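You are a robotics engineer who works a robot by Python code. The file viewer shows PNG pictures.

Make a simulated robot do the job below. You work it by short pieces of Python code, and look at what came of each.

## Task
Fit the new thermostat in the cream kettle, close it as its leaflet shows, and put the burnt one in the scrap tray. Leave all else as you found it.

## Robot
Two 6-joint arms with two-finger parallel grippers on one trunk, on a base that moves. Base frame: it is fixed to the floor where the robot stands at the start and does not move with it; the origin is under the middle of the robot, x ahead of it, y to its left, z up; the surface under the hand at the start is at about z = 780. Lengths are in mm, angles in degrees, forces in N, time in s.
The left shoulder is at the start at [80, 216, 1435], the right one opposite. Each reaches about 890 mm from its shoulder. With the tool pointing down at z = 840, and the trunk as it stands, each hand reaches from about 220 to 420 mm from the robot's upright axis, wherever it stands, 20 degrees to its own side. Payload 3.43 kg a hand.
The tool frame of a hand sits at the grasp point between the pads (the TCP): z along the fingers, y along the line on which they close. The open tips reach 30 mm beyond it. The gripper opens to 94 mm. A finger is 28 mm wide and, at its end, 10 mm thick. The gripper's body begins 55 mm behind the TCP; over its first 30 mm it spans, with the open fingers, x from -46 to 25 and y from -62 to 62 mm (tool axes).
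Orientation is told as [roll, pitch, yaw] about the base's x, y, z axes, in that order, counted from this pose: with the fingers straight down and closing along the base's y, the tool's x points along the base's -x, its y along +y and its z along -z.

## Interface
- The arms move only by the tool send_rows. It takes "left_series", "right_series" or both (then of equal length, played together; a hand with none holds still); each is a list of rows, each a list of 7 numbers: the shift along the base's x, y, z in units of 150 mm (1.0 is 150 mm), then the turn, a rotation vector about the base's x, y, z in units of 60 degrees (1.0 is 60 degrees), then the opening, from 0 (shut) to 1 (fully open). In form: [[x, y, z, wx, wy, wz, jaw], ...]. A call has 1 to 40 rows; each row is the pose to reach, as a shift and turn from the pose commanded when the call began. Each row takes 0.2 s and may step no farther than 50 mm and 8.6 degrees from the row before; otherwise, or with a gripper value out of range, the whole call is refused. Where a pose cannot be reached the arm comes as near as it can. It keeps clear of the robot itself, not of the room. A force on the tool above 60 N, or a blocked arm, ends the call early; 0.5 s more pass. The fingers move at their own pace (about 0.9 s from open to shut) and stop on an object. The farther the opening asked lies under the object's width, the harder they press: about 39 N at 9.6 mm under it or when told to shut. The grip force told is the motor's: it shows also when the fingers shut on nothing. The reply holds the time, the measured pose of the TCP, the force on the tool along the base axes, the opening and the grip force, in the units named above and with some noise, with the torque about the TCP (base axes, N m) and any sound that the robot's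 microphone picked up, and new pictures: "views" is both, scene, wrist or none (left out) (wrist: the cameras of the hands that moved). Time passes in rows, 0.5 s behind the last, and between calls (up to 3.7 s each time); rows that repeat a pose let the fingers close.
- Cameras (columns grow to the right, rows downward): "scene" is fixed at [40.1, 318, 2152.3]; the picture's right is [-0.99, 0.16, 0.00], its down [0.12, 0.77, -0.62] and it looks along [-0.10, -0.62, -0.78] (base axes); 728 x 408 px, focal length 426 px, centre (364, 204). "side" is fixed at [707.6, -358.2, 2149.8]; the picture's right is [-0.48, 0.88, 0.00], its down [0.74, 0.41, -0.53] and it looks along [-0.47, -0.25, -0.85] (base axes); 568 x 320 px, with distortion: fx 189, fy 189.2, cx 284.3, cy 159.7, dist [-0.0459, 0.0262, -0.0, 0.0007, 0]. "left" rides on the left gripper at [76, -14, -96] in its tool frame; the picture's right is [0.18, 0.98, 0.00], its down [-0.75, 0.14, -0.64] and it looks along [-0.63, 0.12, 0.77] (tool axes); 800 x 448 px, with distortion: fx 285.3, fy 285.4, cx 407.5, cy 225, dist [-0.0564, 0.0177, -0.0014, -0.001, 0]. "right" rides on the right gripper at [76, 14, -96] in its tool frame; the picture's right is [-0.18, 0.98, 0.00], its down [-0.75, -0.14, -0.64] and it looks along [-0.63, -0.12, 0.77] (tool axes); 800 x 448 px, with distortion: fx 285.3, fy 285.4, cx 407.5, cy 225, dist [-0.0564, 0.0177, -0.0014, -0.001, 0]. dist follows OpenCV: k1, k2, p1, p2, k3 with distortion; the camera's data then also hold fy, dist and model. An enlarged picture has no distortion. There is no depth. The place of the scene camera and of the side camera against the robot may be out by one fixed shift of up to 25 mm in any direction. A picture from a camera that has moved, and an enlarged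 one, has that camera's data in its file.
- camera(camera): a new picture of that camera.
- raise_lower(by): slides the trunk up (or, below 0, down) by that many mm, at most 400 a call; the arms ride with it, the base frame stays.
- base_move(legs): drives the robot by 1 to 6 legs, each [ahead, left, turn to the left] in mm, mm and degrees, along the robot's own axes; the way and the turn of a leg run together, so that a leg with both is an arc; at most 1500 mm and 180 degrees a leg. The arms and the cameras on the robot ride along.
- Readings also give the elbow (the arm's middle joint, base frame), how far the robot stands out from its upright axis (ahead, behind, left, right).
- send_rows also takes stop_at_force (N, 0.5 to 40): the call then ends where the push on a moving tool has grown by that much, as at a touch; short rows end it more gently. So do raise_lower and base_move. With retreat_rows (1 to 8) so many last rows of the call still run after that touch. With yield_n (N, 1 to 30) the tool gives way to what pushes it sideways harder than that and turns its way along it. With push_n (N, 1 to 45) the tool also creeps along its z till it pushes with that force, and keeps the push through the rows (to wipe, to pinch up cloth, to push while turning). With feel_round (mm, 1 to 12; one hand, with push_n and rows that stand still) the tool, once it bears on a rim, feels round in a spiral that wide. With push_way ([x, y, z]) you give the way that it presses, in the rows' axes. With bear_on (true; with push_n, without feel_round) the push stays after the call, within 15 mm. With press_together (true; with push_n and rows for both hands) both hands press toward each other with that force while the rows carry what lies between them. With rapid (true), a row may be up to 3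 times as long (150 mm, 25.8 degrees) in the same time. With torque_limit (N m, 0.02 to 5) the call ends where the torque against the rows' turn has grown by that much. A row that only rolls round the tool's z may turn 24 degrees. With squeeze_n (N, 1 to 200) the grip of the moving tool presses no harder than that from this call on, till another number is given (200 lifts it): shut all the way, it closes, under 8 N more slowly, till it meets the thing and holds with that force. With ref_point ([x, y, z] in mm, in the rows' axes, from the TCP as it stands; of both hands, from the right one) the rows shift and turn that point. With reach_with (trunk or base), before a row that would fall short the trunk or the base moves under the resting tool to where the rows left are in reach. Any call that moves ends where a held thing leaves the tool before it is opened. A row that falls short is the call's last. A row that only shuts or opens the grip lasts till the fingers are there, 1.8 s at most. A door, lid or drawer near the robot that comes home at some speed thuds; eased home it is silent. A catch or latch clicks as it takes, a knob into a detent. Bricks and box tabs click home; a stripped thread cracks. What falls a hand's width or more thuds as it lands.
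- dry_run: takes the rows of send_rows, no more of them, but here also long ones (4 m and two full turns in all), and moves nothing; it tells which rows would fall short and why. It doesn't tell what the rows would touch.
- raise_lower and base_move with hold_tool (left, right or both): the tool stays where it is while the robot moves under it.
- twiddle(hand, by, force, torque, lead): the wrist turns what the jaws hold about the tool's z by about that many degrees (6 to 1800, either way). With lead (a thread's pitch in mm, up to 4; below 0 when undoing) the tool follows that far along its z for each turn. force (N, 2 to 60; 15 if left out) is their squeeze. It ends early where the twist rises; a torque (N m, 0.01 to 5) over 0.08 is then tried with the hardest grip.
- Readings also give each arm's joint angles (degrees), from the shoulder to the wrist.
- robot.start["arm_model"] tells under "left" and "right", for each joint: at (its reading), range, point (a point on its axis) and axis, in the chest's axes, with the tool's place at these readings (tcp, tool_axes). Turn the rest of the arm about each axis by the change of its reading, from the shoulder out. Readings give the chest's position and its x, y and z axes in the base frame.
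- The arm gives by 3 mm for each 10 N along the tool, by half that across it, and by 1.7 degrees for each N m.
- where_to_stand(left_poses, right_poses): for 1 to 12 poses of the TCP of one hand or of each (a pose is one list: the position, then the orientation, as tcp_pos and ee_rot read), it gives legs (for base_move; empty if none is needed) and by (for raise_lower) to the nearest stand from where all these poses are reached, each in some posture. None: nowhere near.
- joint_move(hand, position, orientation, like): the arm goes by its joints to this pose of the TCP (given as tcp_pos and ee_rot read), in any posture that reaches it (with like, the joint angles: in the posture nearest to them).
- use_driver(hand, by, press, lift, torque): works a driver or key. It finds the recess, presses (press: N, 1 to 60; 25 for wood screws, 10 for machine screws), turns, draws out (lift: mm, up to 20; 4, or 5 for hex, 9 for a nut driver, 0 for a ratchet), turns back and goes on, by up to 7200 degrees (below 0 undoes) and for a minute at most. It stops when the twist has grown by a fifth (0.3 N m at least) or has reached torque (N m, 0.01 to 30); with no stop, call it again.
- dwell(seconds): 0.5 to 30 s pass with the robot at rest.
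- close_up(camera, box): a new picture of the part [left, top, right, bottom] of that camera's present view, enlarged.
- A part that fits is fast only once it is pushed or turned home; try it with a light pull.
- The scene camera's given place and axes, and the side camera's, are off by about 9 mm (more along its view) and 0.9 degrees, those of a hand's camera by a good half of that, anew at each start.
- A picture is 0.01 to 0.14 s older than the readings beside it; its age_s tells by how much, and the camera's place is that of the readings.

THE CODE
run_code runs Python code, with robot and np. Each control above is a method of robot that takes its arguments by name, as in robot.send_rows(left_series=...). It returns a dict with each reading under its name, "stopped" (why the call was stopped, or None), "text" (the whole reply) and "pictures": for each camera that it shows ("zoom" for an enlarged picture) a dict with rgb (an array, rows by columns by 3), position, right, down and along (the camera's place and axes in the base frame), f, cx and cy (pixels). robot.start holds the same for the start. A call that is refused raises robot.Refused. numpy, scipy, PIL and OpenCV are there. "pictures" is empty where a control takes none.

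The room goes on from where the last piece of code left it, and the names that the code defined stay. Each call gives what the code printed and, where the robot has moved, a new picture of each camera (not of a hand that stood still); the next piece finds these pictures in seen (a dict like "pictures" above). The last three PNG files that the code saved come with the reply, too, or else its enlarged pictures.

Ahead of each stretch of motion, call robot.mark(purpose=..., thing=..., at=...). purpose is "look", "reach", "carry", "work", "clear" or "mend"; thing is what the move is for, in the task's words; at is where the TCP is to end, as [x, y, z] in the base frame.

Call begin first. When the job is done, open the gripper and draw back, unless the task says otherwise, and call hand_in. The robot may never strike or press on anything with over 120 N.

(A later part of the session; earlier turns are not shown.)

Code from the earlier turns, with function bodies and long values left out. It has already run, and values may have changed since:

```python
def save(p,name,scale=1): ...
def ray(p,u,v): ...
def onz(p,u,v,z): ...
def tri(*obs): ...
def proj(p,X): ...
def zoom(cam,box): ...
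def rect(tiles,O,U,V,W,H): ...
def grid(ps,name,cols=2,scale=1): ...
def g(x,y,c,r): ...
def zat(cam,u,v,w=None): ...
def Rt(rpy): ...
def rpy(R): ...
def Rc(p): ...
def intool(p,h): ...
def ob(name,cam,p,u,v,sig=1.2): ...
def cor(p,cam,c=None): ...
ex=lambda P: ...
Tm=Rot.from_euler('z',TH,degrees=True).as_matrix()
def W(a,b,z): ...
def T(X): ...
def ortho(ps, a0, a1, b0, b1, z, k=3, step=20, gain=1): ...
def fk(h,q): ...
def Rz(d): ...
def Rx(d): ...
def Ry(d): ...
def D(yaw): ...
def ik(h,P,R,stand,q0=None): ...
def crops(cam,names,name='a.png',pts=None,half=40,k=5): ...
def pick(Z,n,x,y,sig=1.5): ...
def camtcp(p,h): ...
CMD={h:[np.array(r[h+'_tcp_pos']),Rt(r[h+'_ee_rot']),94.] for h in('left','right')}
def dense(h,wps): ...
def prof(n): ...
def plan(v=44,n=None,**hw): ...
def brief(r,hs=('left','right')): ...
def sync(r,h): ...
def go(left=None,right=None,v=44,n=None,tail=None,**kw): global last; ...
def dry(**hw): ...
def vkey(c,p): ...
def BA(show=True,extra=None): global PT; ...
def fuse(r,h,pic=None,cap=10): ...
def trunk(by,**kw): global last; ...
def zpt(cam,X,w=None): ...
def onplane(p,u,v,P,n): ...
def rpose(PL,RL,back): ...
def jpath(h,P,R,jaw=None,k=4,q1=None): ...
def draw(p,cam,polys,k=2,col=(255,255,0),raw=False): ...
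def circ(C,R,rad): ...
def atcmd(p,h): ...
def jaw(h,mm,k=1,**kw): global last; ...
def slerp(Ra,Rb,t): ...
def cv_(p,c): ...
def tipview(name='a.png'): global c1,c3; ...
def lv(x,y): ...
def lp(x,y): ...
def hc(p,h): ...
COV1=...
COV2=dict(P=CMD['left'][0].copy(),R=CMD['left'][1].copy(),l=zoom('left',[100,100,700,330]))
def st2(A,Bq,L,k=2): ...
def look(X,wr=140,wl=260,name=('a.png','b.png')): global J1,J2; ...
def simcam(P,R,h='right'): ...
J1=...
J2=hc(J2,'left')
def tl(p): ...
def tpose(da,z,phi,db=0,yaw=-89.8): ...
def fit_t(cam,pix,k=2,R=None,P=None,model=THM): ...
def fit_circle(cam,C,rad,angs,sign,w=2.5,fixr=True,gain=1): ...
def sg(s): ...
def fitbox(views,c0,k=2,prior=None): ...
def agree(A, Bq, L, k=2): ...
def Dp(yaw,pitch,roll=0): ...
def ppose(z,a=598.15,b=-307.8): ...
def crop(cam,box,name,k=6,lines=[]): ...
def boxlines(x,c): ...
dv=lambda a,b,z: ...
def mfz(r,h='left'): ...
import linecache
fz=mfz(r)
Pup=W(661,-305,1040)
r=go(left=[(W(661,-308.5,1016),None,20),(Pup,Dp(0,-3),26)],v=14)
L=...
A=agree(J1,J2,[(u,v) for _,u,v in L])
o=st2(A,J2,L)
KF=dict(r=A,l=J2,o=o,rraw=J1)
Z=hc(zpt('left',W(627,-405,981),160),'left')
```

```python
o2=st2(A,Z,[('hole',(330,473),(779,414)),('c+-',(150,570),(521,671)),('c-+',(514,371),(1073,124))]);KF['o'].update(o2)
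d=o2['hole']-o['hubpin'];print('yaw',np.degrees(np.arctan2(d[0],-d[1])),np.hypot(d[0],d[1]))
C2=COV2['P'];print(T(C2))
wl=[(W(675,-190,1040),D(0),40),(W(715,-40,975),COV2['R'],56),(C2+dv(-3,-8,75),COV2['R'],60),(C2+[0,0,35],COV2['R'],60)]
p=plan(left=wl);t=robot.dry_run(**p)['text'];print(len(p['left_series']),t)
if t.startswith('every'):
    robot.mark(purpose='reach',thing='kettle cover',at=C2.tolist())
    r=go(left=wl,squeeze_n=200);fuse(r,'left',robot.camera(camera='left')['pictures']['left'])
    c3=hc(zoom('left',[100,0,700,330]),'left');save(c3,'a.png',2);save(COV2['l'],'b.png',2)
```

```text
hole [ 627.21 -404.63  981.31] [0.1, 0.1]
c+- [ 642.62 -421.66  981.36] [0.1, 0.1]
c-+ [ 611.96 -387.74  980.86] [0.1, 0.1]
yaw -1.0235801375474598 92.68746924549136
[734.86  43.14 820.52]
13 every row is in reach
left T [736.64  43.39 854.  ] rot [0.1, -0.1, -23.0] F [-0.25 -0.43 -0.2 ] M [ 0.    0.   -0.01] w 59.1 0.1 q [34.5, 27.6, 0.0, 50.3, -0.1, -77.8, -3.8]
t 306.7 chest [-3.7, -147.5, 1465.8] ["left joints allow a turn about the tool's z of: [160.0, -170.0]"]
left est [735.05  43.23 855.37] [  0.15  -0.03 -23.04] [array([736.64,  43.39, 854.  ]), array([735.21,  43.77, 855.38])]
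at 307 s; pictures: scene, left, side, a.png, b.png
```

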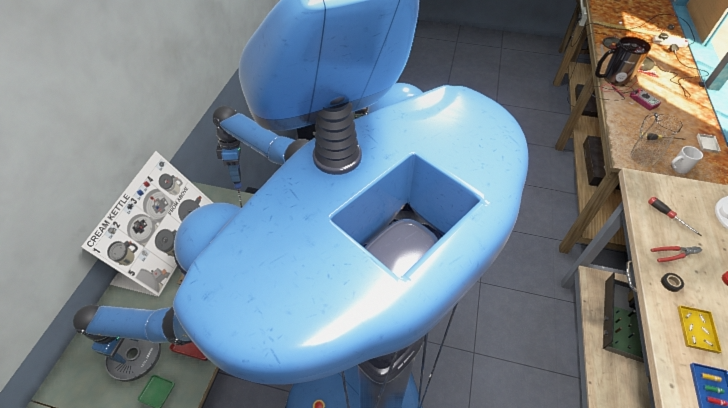

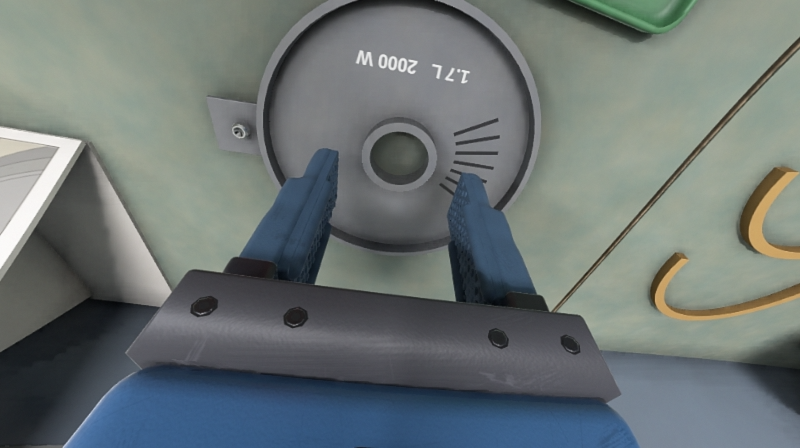

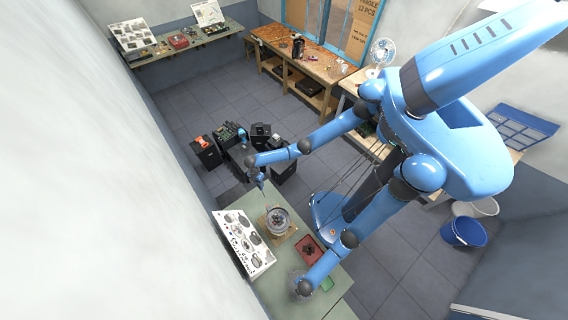

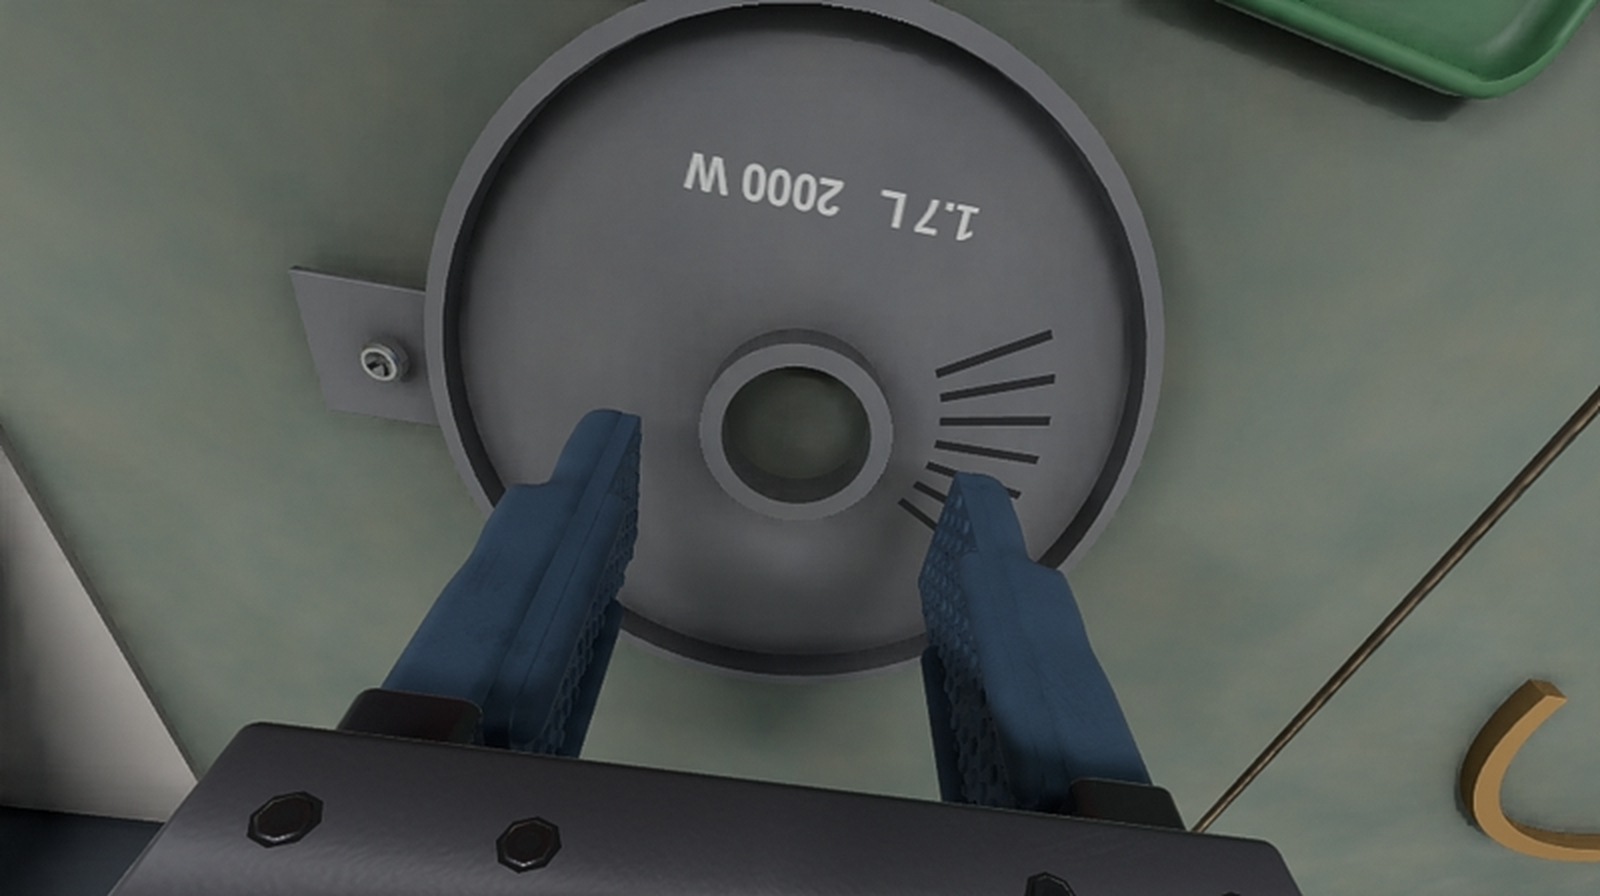

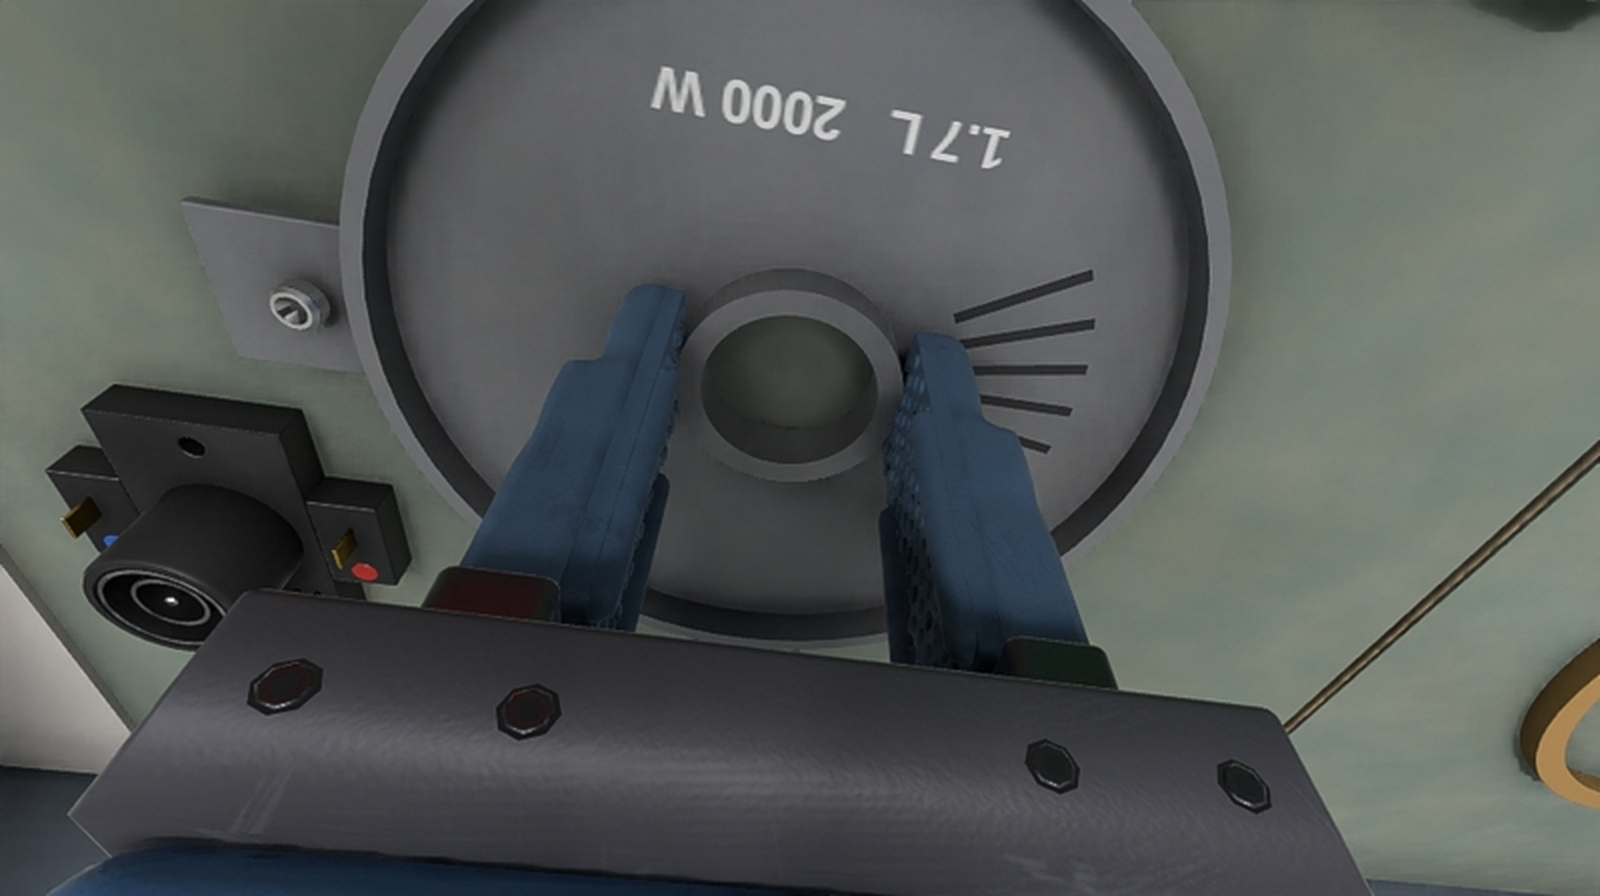

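```python
def camat(p,h,P,R):
    sv=CMD[h];CMD[h]=[P,R,0];q=hc(p,h);CMD[h]=sv;return q
c2=camat(COV2['l'],'left',COV2['P'],COV2['R'])
ds=[]
for n,u,v,z in (('v1',(1052,333),(1092,274),788),('v1i',(937,374),(956,319),788),('W',(684,186),(652,106),788),('tabn',(289,270),(182,202),787),('tabf',(333,408),(239,357),787)):
    a_,b_=T(onz(c3,u[0]/2,u[1]/2,z)),T(onz(c2,v[0]/2,v[1]/2,z));ds.append(a_-b_);print(n,a_,b_,a_-b_)
dd=np.mean(ds,0);print(dd)
assert np.linalg.norm(dd)<3
PC=C2+dv(dd[0],dd[1],0)
r=go(left=[(PC,COV2['R'],58)],v=18,tail=[0,0]);fuse(r,'left',robot.camera(camera='left')['pictures']['left'])
c4=zoom('left',[100,100,700,330]);save(c4,'a.png',2);save(COV1['l'],'b.png',2)
```

```text
v1 [703.33  95.45 788.  ] [704.58  94.81 788.  ] [-1.26  0.64  0.  ]
v1i [717.16  73.15 788.  ] [718.28  72.82 788.  ] [-1.12  0.33  0.  ]
W [689.93  13.17 788.  ] [691.09  13.   788.  ] [-1.16  0.17  0.  ]
tabn [721.66 -68.1  787.  ] [722.68 -67.93 787.  ] [-1.02 -0.17  0.  ]
tabf [752.96 -66.15 787.  ] [754.73 -67.93 787.  ] [-1.77  1.77  0.  ]
[-1.27  0.55  0.  ]
left T [736.63  43.93 820.7 ] rot [0.1, -0.1, -23.0] F [-2.59 -0.56  3.8 ] M [-0.26 -0.02 -0.11] w 42.9 38.8 q [34.4, 31.5, 0.0, 37.0, -0.1, -68.4, -3.8]
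t 309.1 chest [-3.8, -147.3, 1465.8] ['left_mean force: [0.03, 0.27, 1.2]', 'right_mean force: [0.22, 0.05, -0.89]', "left joints allow a turn about the tool's z of: [160.0, -170.0]"]
left est [733.94  43.66 820.46] [  0.13  -0.01 -23.05] [array([736.63,  43.93, 820.7 ]), array([734.38,  43.12, 819.78])]
at 309 s; pictures: scene, left, side, a.png, b.png
```

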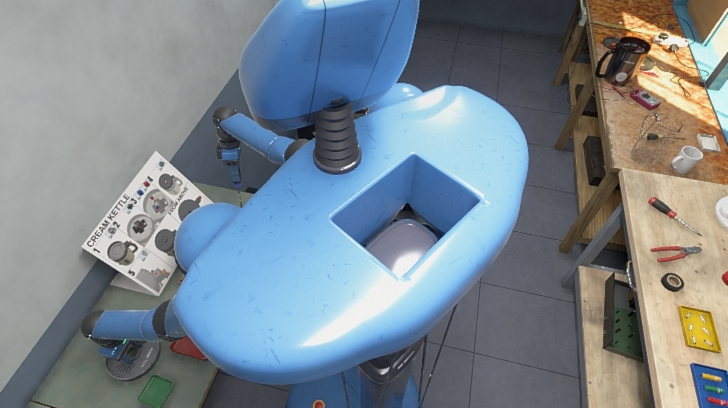

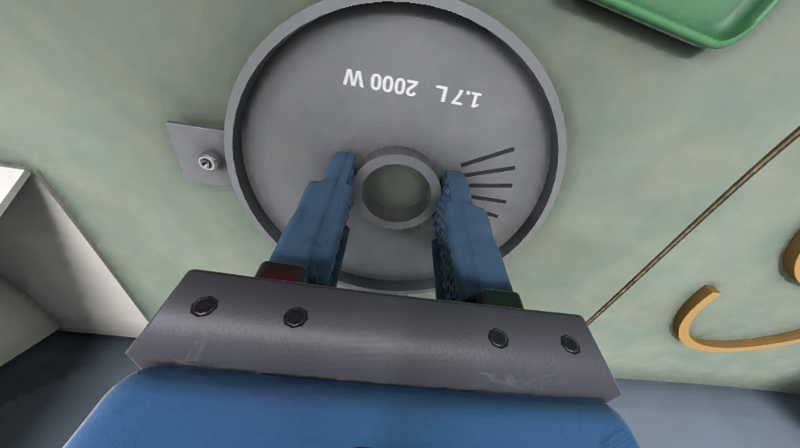

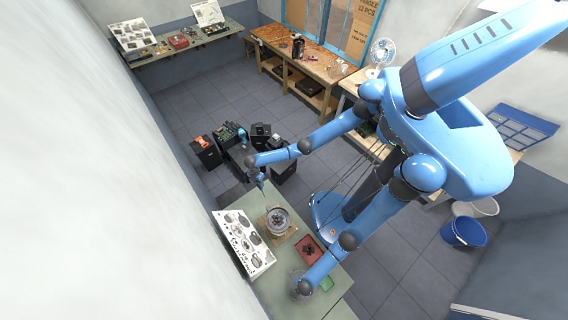

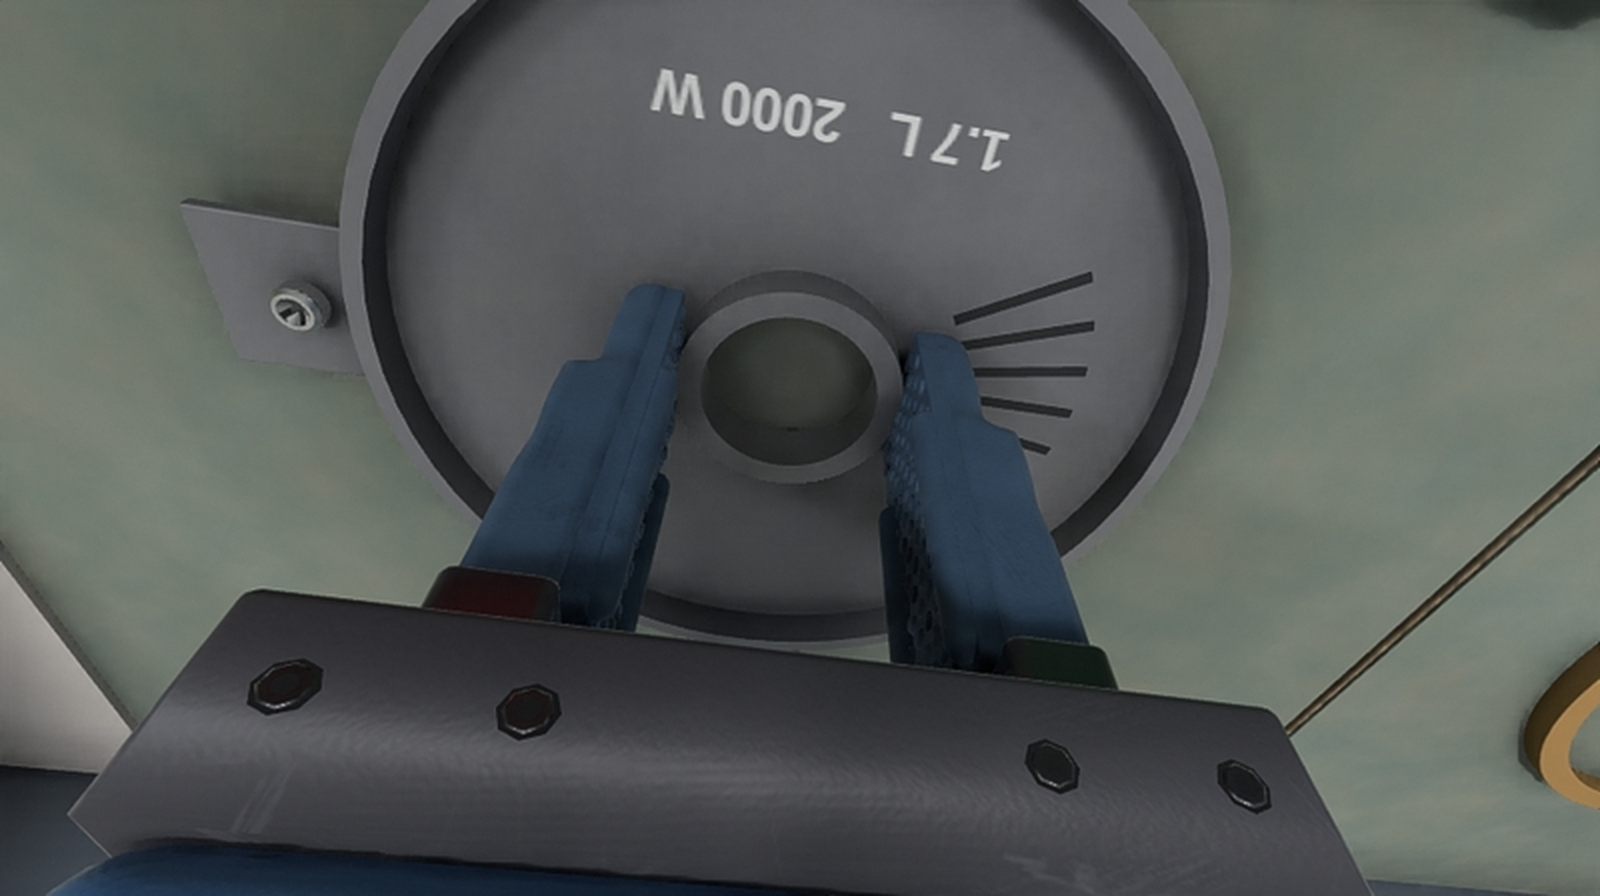

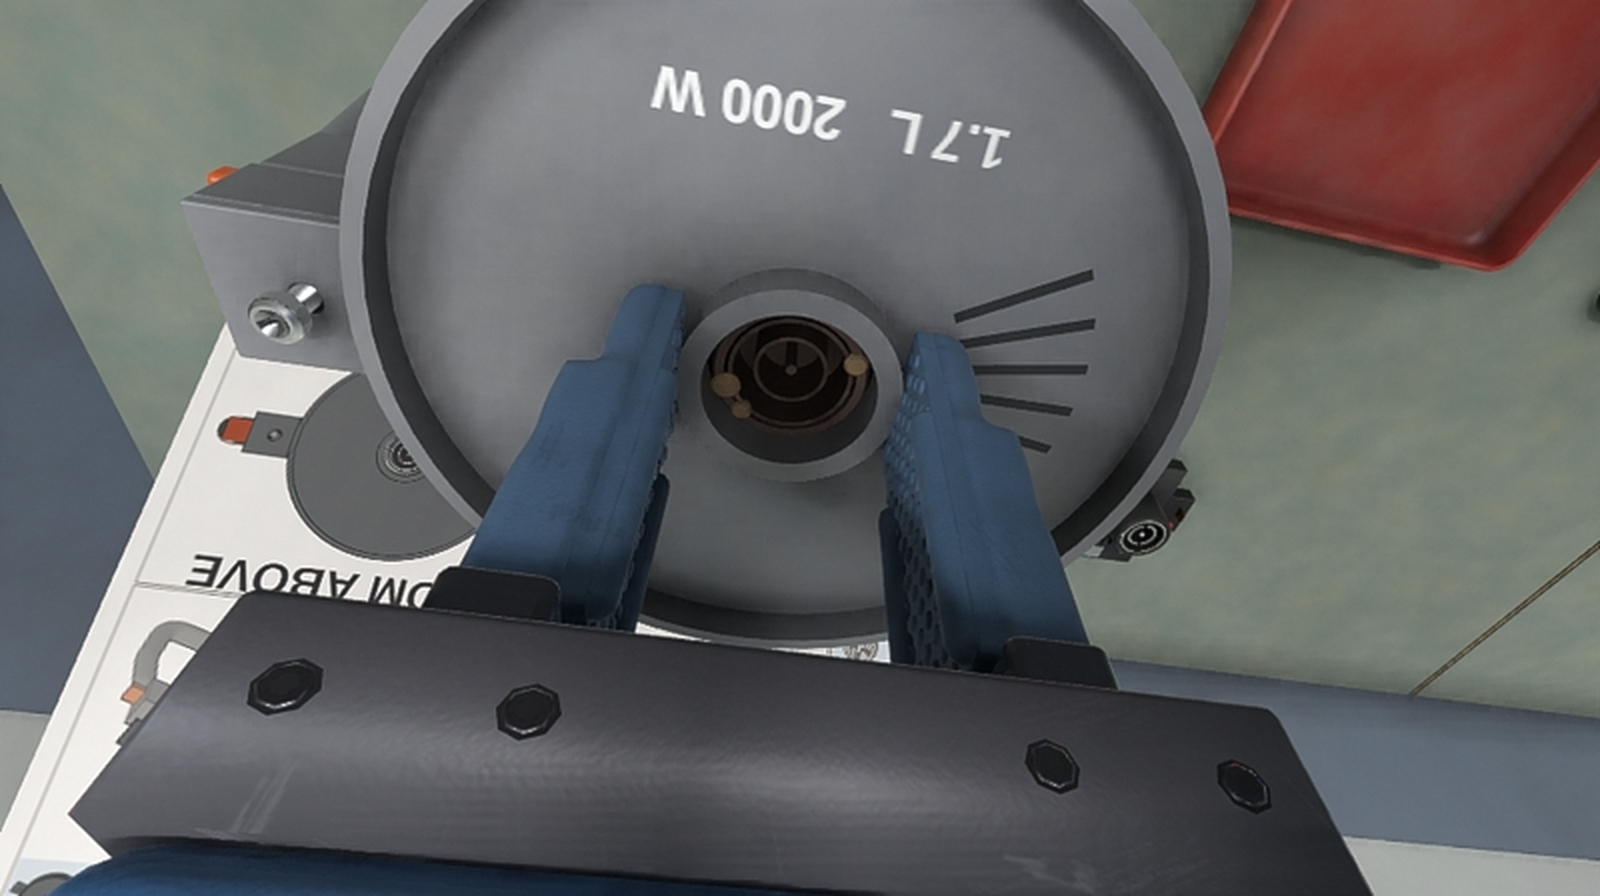

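```python
PSEAT=W(628.3,-312.0,1016.3);RSEAT=Tm@Rz(-2.0)@Tm.T@COV1['R']
robot.mark(purpose='carry',thing='kettle cover',at=PSEAT.tolist())
r=trunk(36,hold_tool='right')
wl=[(W(727,30,920),None,0),(W(695,-60,1030),None,0),(W(655,-190,1054),RSEAT,0),(W(631,-295,1048),RSEAT,0),(PSEAT+[0,0,16],RSEAT,0)]
p=plan(left=wl,v=36);t=robot.dry_run(**p)['text'];print(len(p['left_series']),t)
if t.startswith('every'):
    r=go(left=wl,v=36)
    look(W(627,-400,988),170,170)
    c5=hc(zoom('left',[100,100,700,330]),'left');save(c5,'c.png',2)
```

```text
left est [733.8   43.55 856.32] [  0.17   0.02 -23.01] [array([734.37,  43.62, 856.7 ]), array([733.08,  43.37, 855.79])]
right est [ 594.01 -551.37 1050.16] [10.89 -4.27 -1.73] [array([ 594.3 , -552.97, 1049.6 ]), array([ 593.58, -550.35, 1050.67])]
left T [734.37  43.62 856.7 ] rot [0.1, 0.0, -23.0] F [-0.29  0.42 -1.  ] M [-0.01 -0.01  0.02] w 42.9 39.0 q [34.4, 31.3, 0.0, 37.3, -0.1, -68.5, -3.7]
right T [ 594.3  -552.97 1049.6 ] rot [10.9, -4.3, -1.7] F [-0.09  0.72 -0.7 ] M [-0.01  0.03 -0.01] w 29.5 39.4 q [-8.9, 52.8, 0.0, 32.6, 10.8, -89.8, -43.9]
t 310.4 chest [-1.8, -146.8, 1502.3] []
16 every row is in reach
left T [ 629.34 -310.91 1032.5 ] rot [-0.2, 0.0, -24.8] F [-0.34  1.05 -0.6 ] M [ 0.01 -0.02  0.01] w 42.9 39.0 q [-8.4, 25.9, 0.0, 78.8, 0.2, -104.6, 37.3]
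t 314.1 chest [-2.0, -146.5, 1502.4] ["left joints allow a turn about the tool's z of: [210.0, -130.0]"]
left est [ 628.2  -311.49 1032.37] [ -0.05   0.01 -24.95] [array([ 629.34, -310.91, 1032.5 ]), array([ 626.75, -310.55, 1032.45])]
right est [ 593.95 -551.14 1050.72] [10.89 -4.25 -1.72] [array([ 595.16, -550.65, 1051.4 ]), array([ 592.57, -550.94, 1051.74])]
at 314 s; pictures: scene, left, side, a.png, b.png, c.png
```

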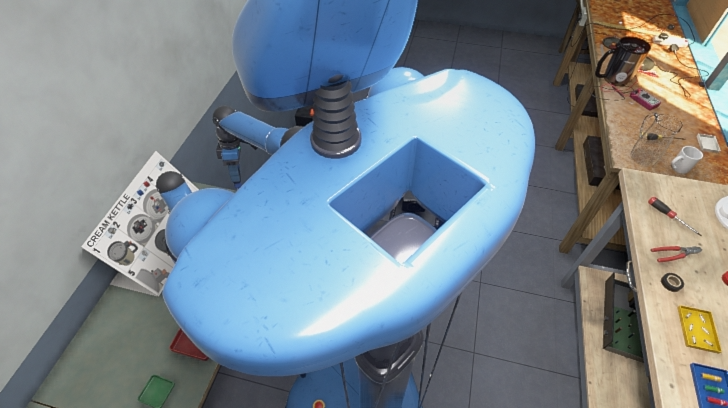

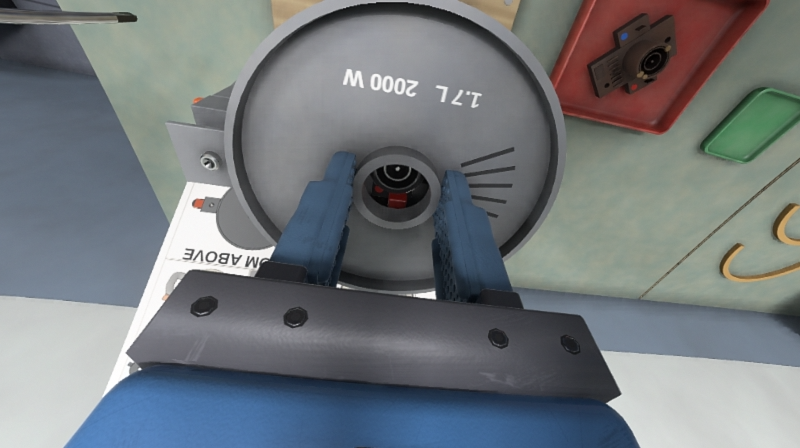

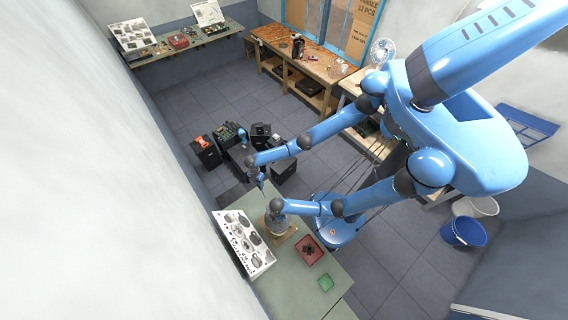

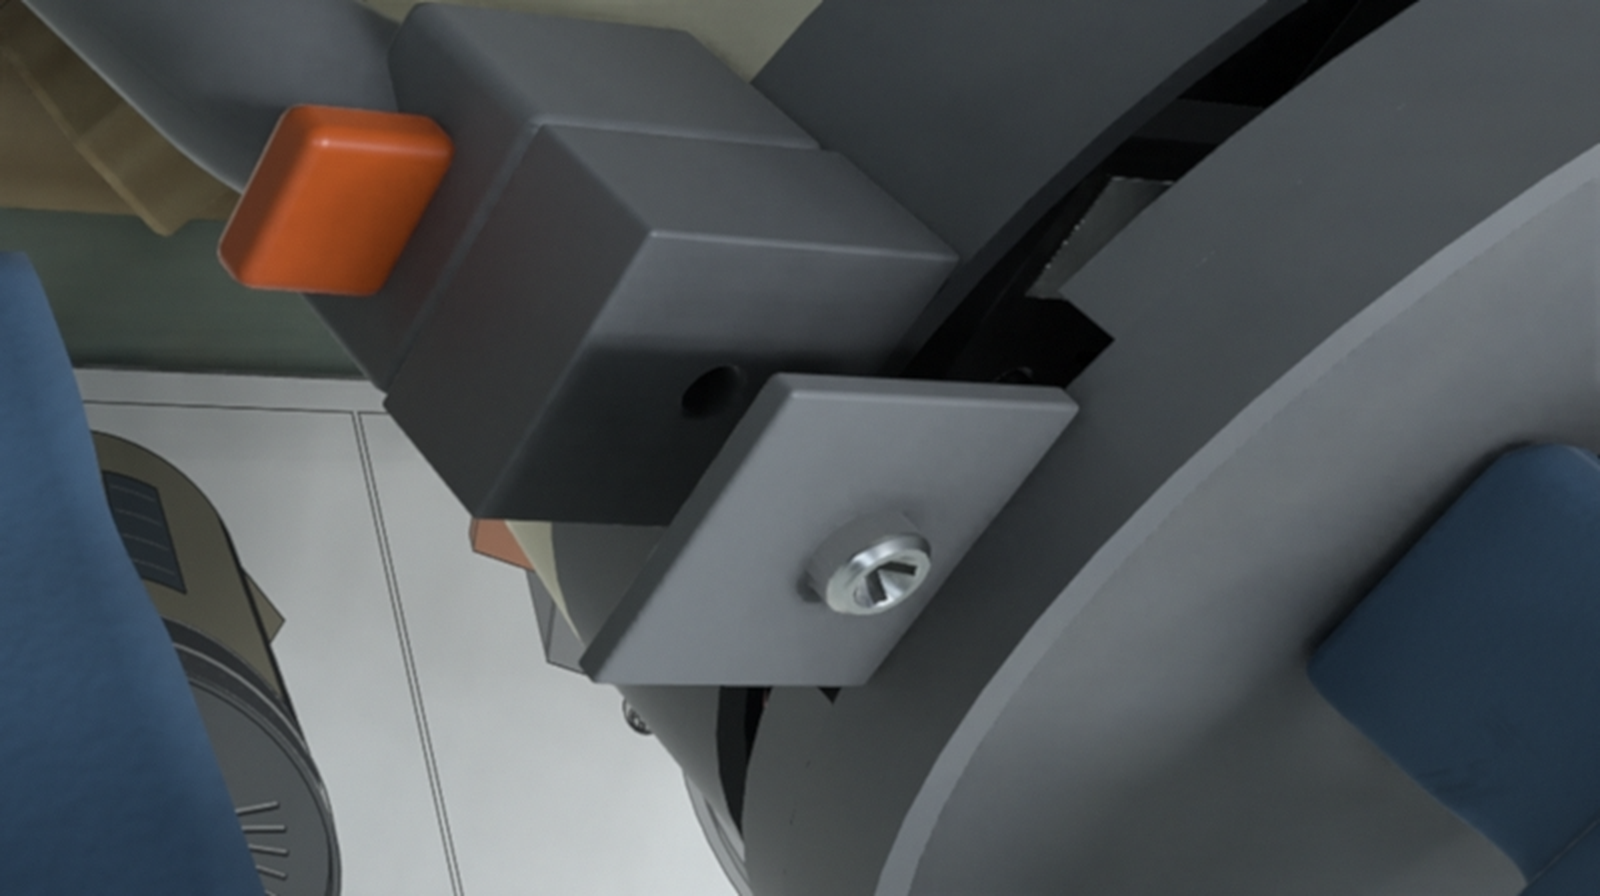

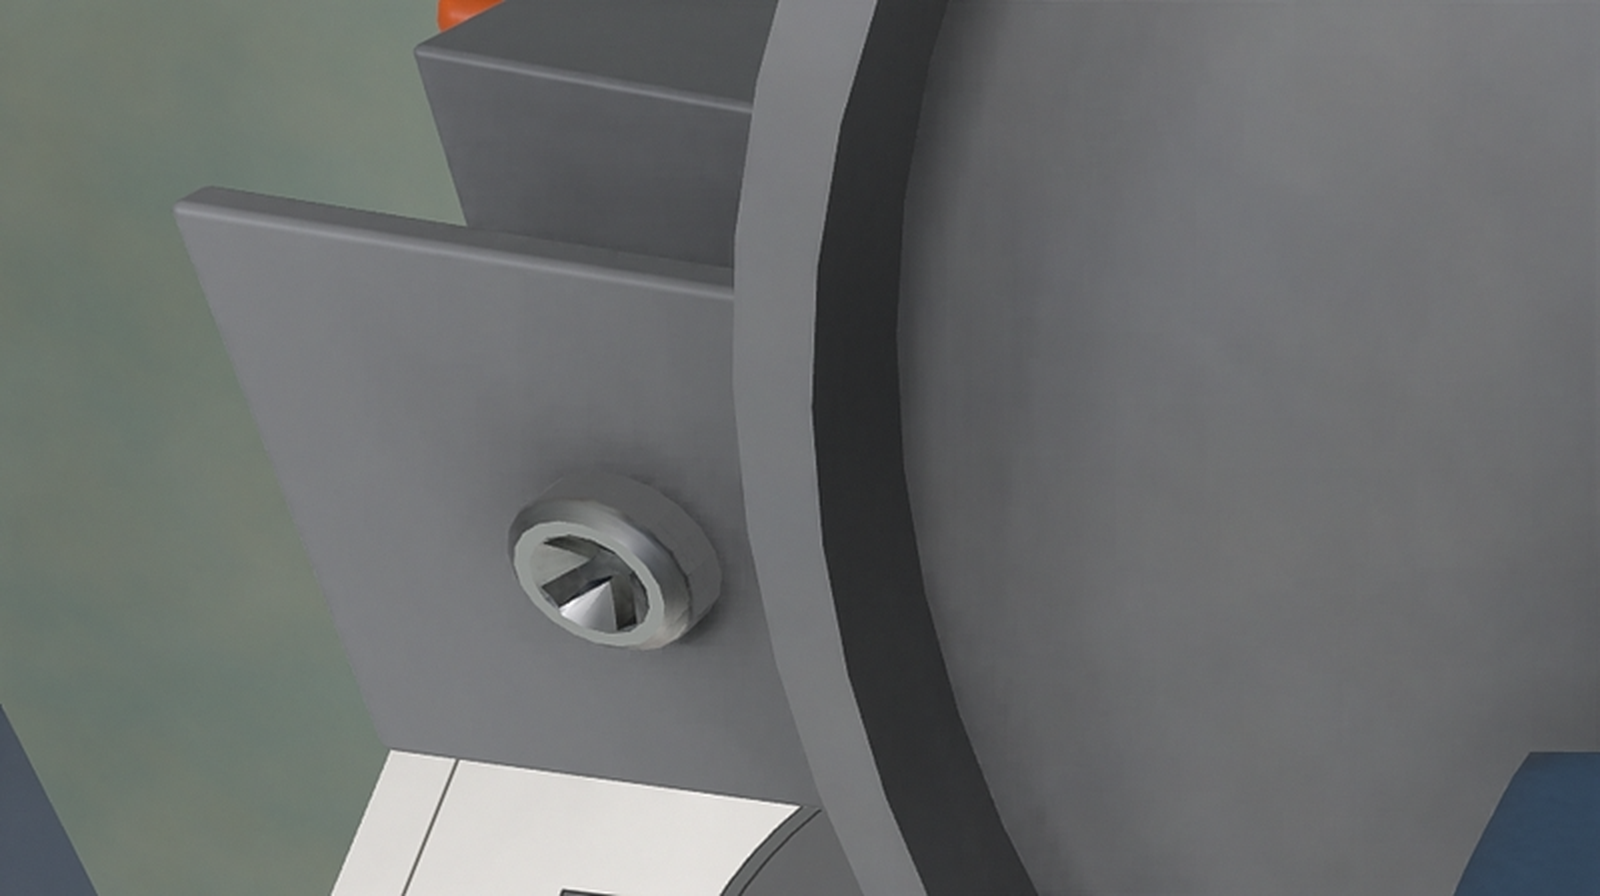

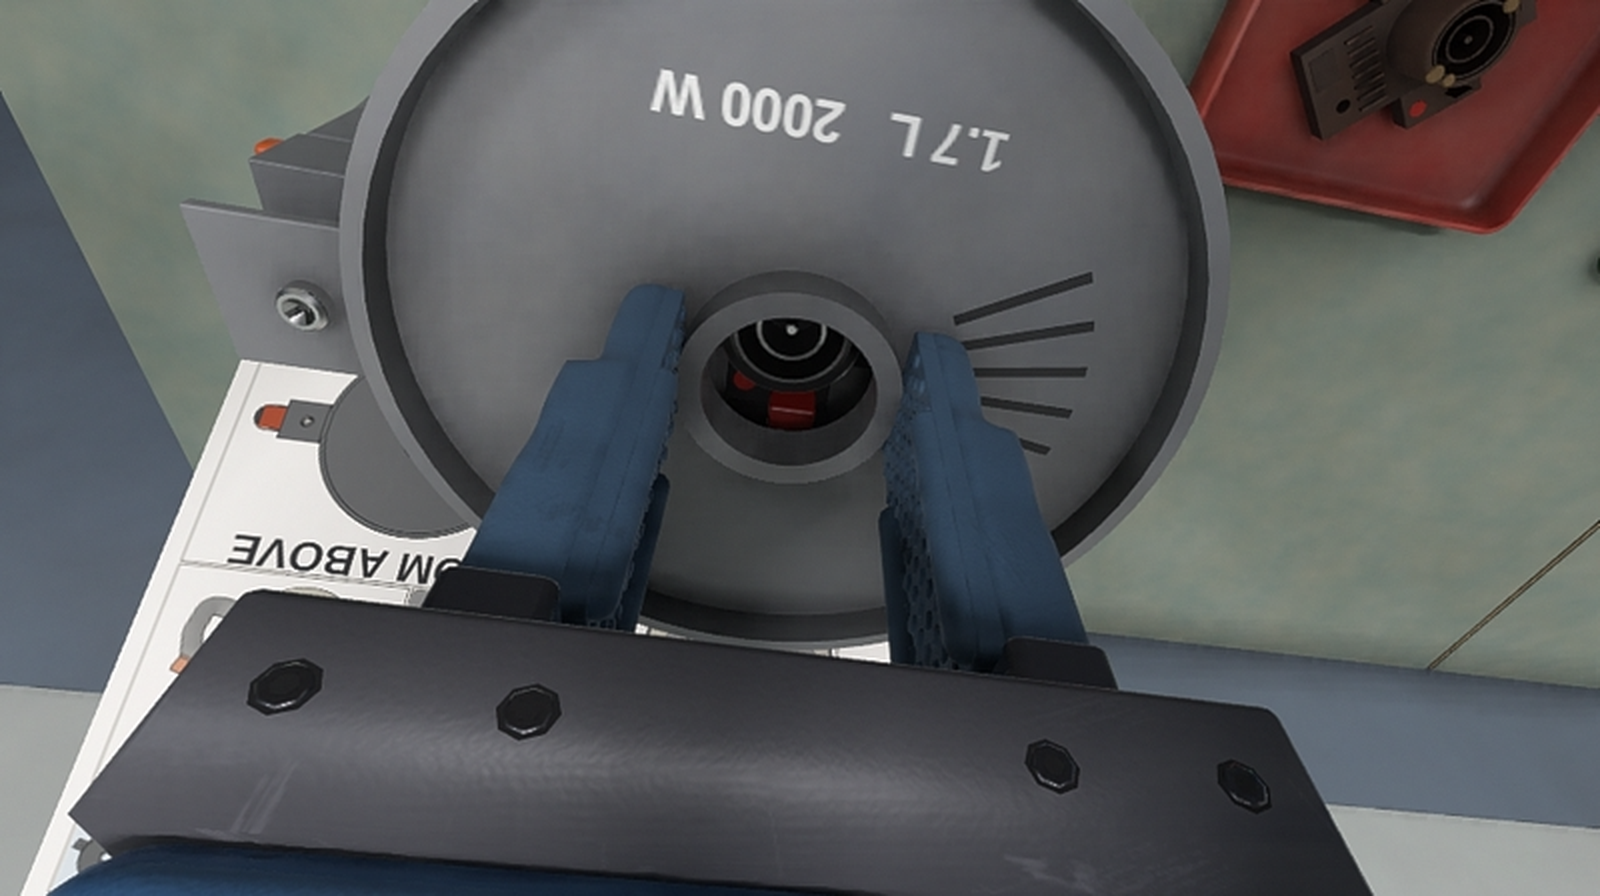

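```python
L=[('blk--',(653,232),(414,49)),('tab--',(793,390),(174,208)),('tab+-',(597,684),(390,749)),('head',(881,579),(582,576))]
A=agree(J1,J2,[(u,v) for _,u,v in L]);o=st2(A,J2,L)
zb=o['blk--'][2];zt=(o['tab--'][2]+o['tab+-'][2])/2
for n,u,z in (('blk+-',(476,519),zb),('blk-+',(958,257),zb),('hole',(714,392),zb),('tab-+',(1080,406),zt),('tab++',(866,685),zt)):
    o[n]=T(onz(A,u[0]/2,u[1]/2,z));print(n,o[n])
print('d--',o['blk--']-o['tab--'],'d+-',o['blk+-']-o['tab+-'],'d-+',o['blk-+']-o['tab-+'],'screw',o['hole']-o['head'])
hp=T(onz(c5,792/2,329/2,984.5));hp0=T(onz(COV1['l'],791/2,370/2,984.5));print('pin now',hp,hp-T(CMD['left'][0]),'pin then',hp0,hp0-T(COV1['P']))
for u,v in (((1092,276),(1092,274)),((652,108),(652,106))):
    print(CMD['left'][1].T@(onz(c5,u[0]/2,u[1]/2,CMD['left'][0][2]-32)-CMD['left'][0]),COV1['R'].T@(onz(COV1['l'],v[0]/2,v[1]/2,COV1['P'][2]-32)-COV1['P']))
```

```text
shift [-0.42  0.04 -0.29]
blk-- [ 610.32 -421.16  980.72] [0.1, 0.1]
tab-- [ 611.68 -420.98 1001.42] [0.1, 0.1]
tab+- [ 643.18 -421.1  1001.65] [0.1, 0.1]
head [ 627.42 -404.18 1005.48] [0.1, 0.1]
blk+- [ 641.91 -421.58  980.72]
blk-+ [ 610.76 -387.89  980.72]
hole [ 626.44 -404.4   980.72]
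tab-+ [ 611.77 -391.52 1001.54]
tab++ [ 643.41 -391.47 1001.54]
d-- [ -1.36  -0.18 -20.7 ] d+- [ -1.27  -0.49 -20.92] d-+ [ -1.01   3.63 -20.81] screw [ -0.98  -0.22 -24.75]
pin now [ 628.18 -311.99  984.5 ] [ -0.02  -0.49 -47.87] pin then [ 627.41 -314.33  984.5 ] [  0.5   -0.04 -31.81]
[30.12 51.46 31.96] [30.46 51.33 32.03]
[ 43.61 -30.1   32.03] [ 43.93 -30.1   31.97]
at 314 s; pictures: none, as the robot has not moved
```

```python
P0=CMD['left'][0].copy();RS=Tm@Rz(-0.65)@Tm.T@CMD['left'][1]
r=go(left=[(P0+dv(0,-0.3,-7),RS,0),(P0+dv(0,-0.3,-15.5),RS,0)],v=3,stop_at_force=3)
look(W(627,-400,988),170,170)
c5=hc(zoom('left',[100,100,700,330]),'left');save(c5,'c.png',2)
```

```text
left T [ 628.95 -313.04 1016.9 ] rot [-0.1, 0.2, -25.2] F [-0.21  1.   -1.1 ] M [ 0.01  0.02 -0.02] w 42.9 38.6 q [-8.5, 25.9, 0.0, 76.2, 0.2, -102.0, 36.9]
t 315.8 chest [-2.3, -146.6, 1502.3] ["left joints allow a turn about the tool's z of: [200.0, -130.0]"]
left est [ 628.33 -312.19 1017.03] [ -0.07   0.05 -25.49] [array([ 628.95, -313.04, 1016.9 ]), array([ 628.39, -313.34, 1017.93])]
right est [ 593.86 -551.1  1050.98] [10.9  -4.24 -1.72] [array([ 594.92, -550.86, 1051.4 ]), array([ 592.36, -551.15, 1051.86])]
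at 316 s; pictures: scene, left, side, a.png, b.png, c.png
```

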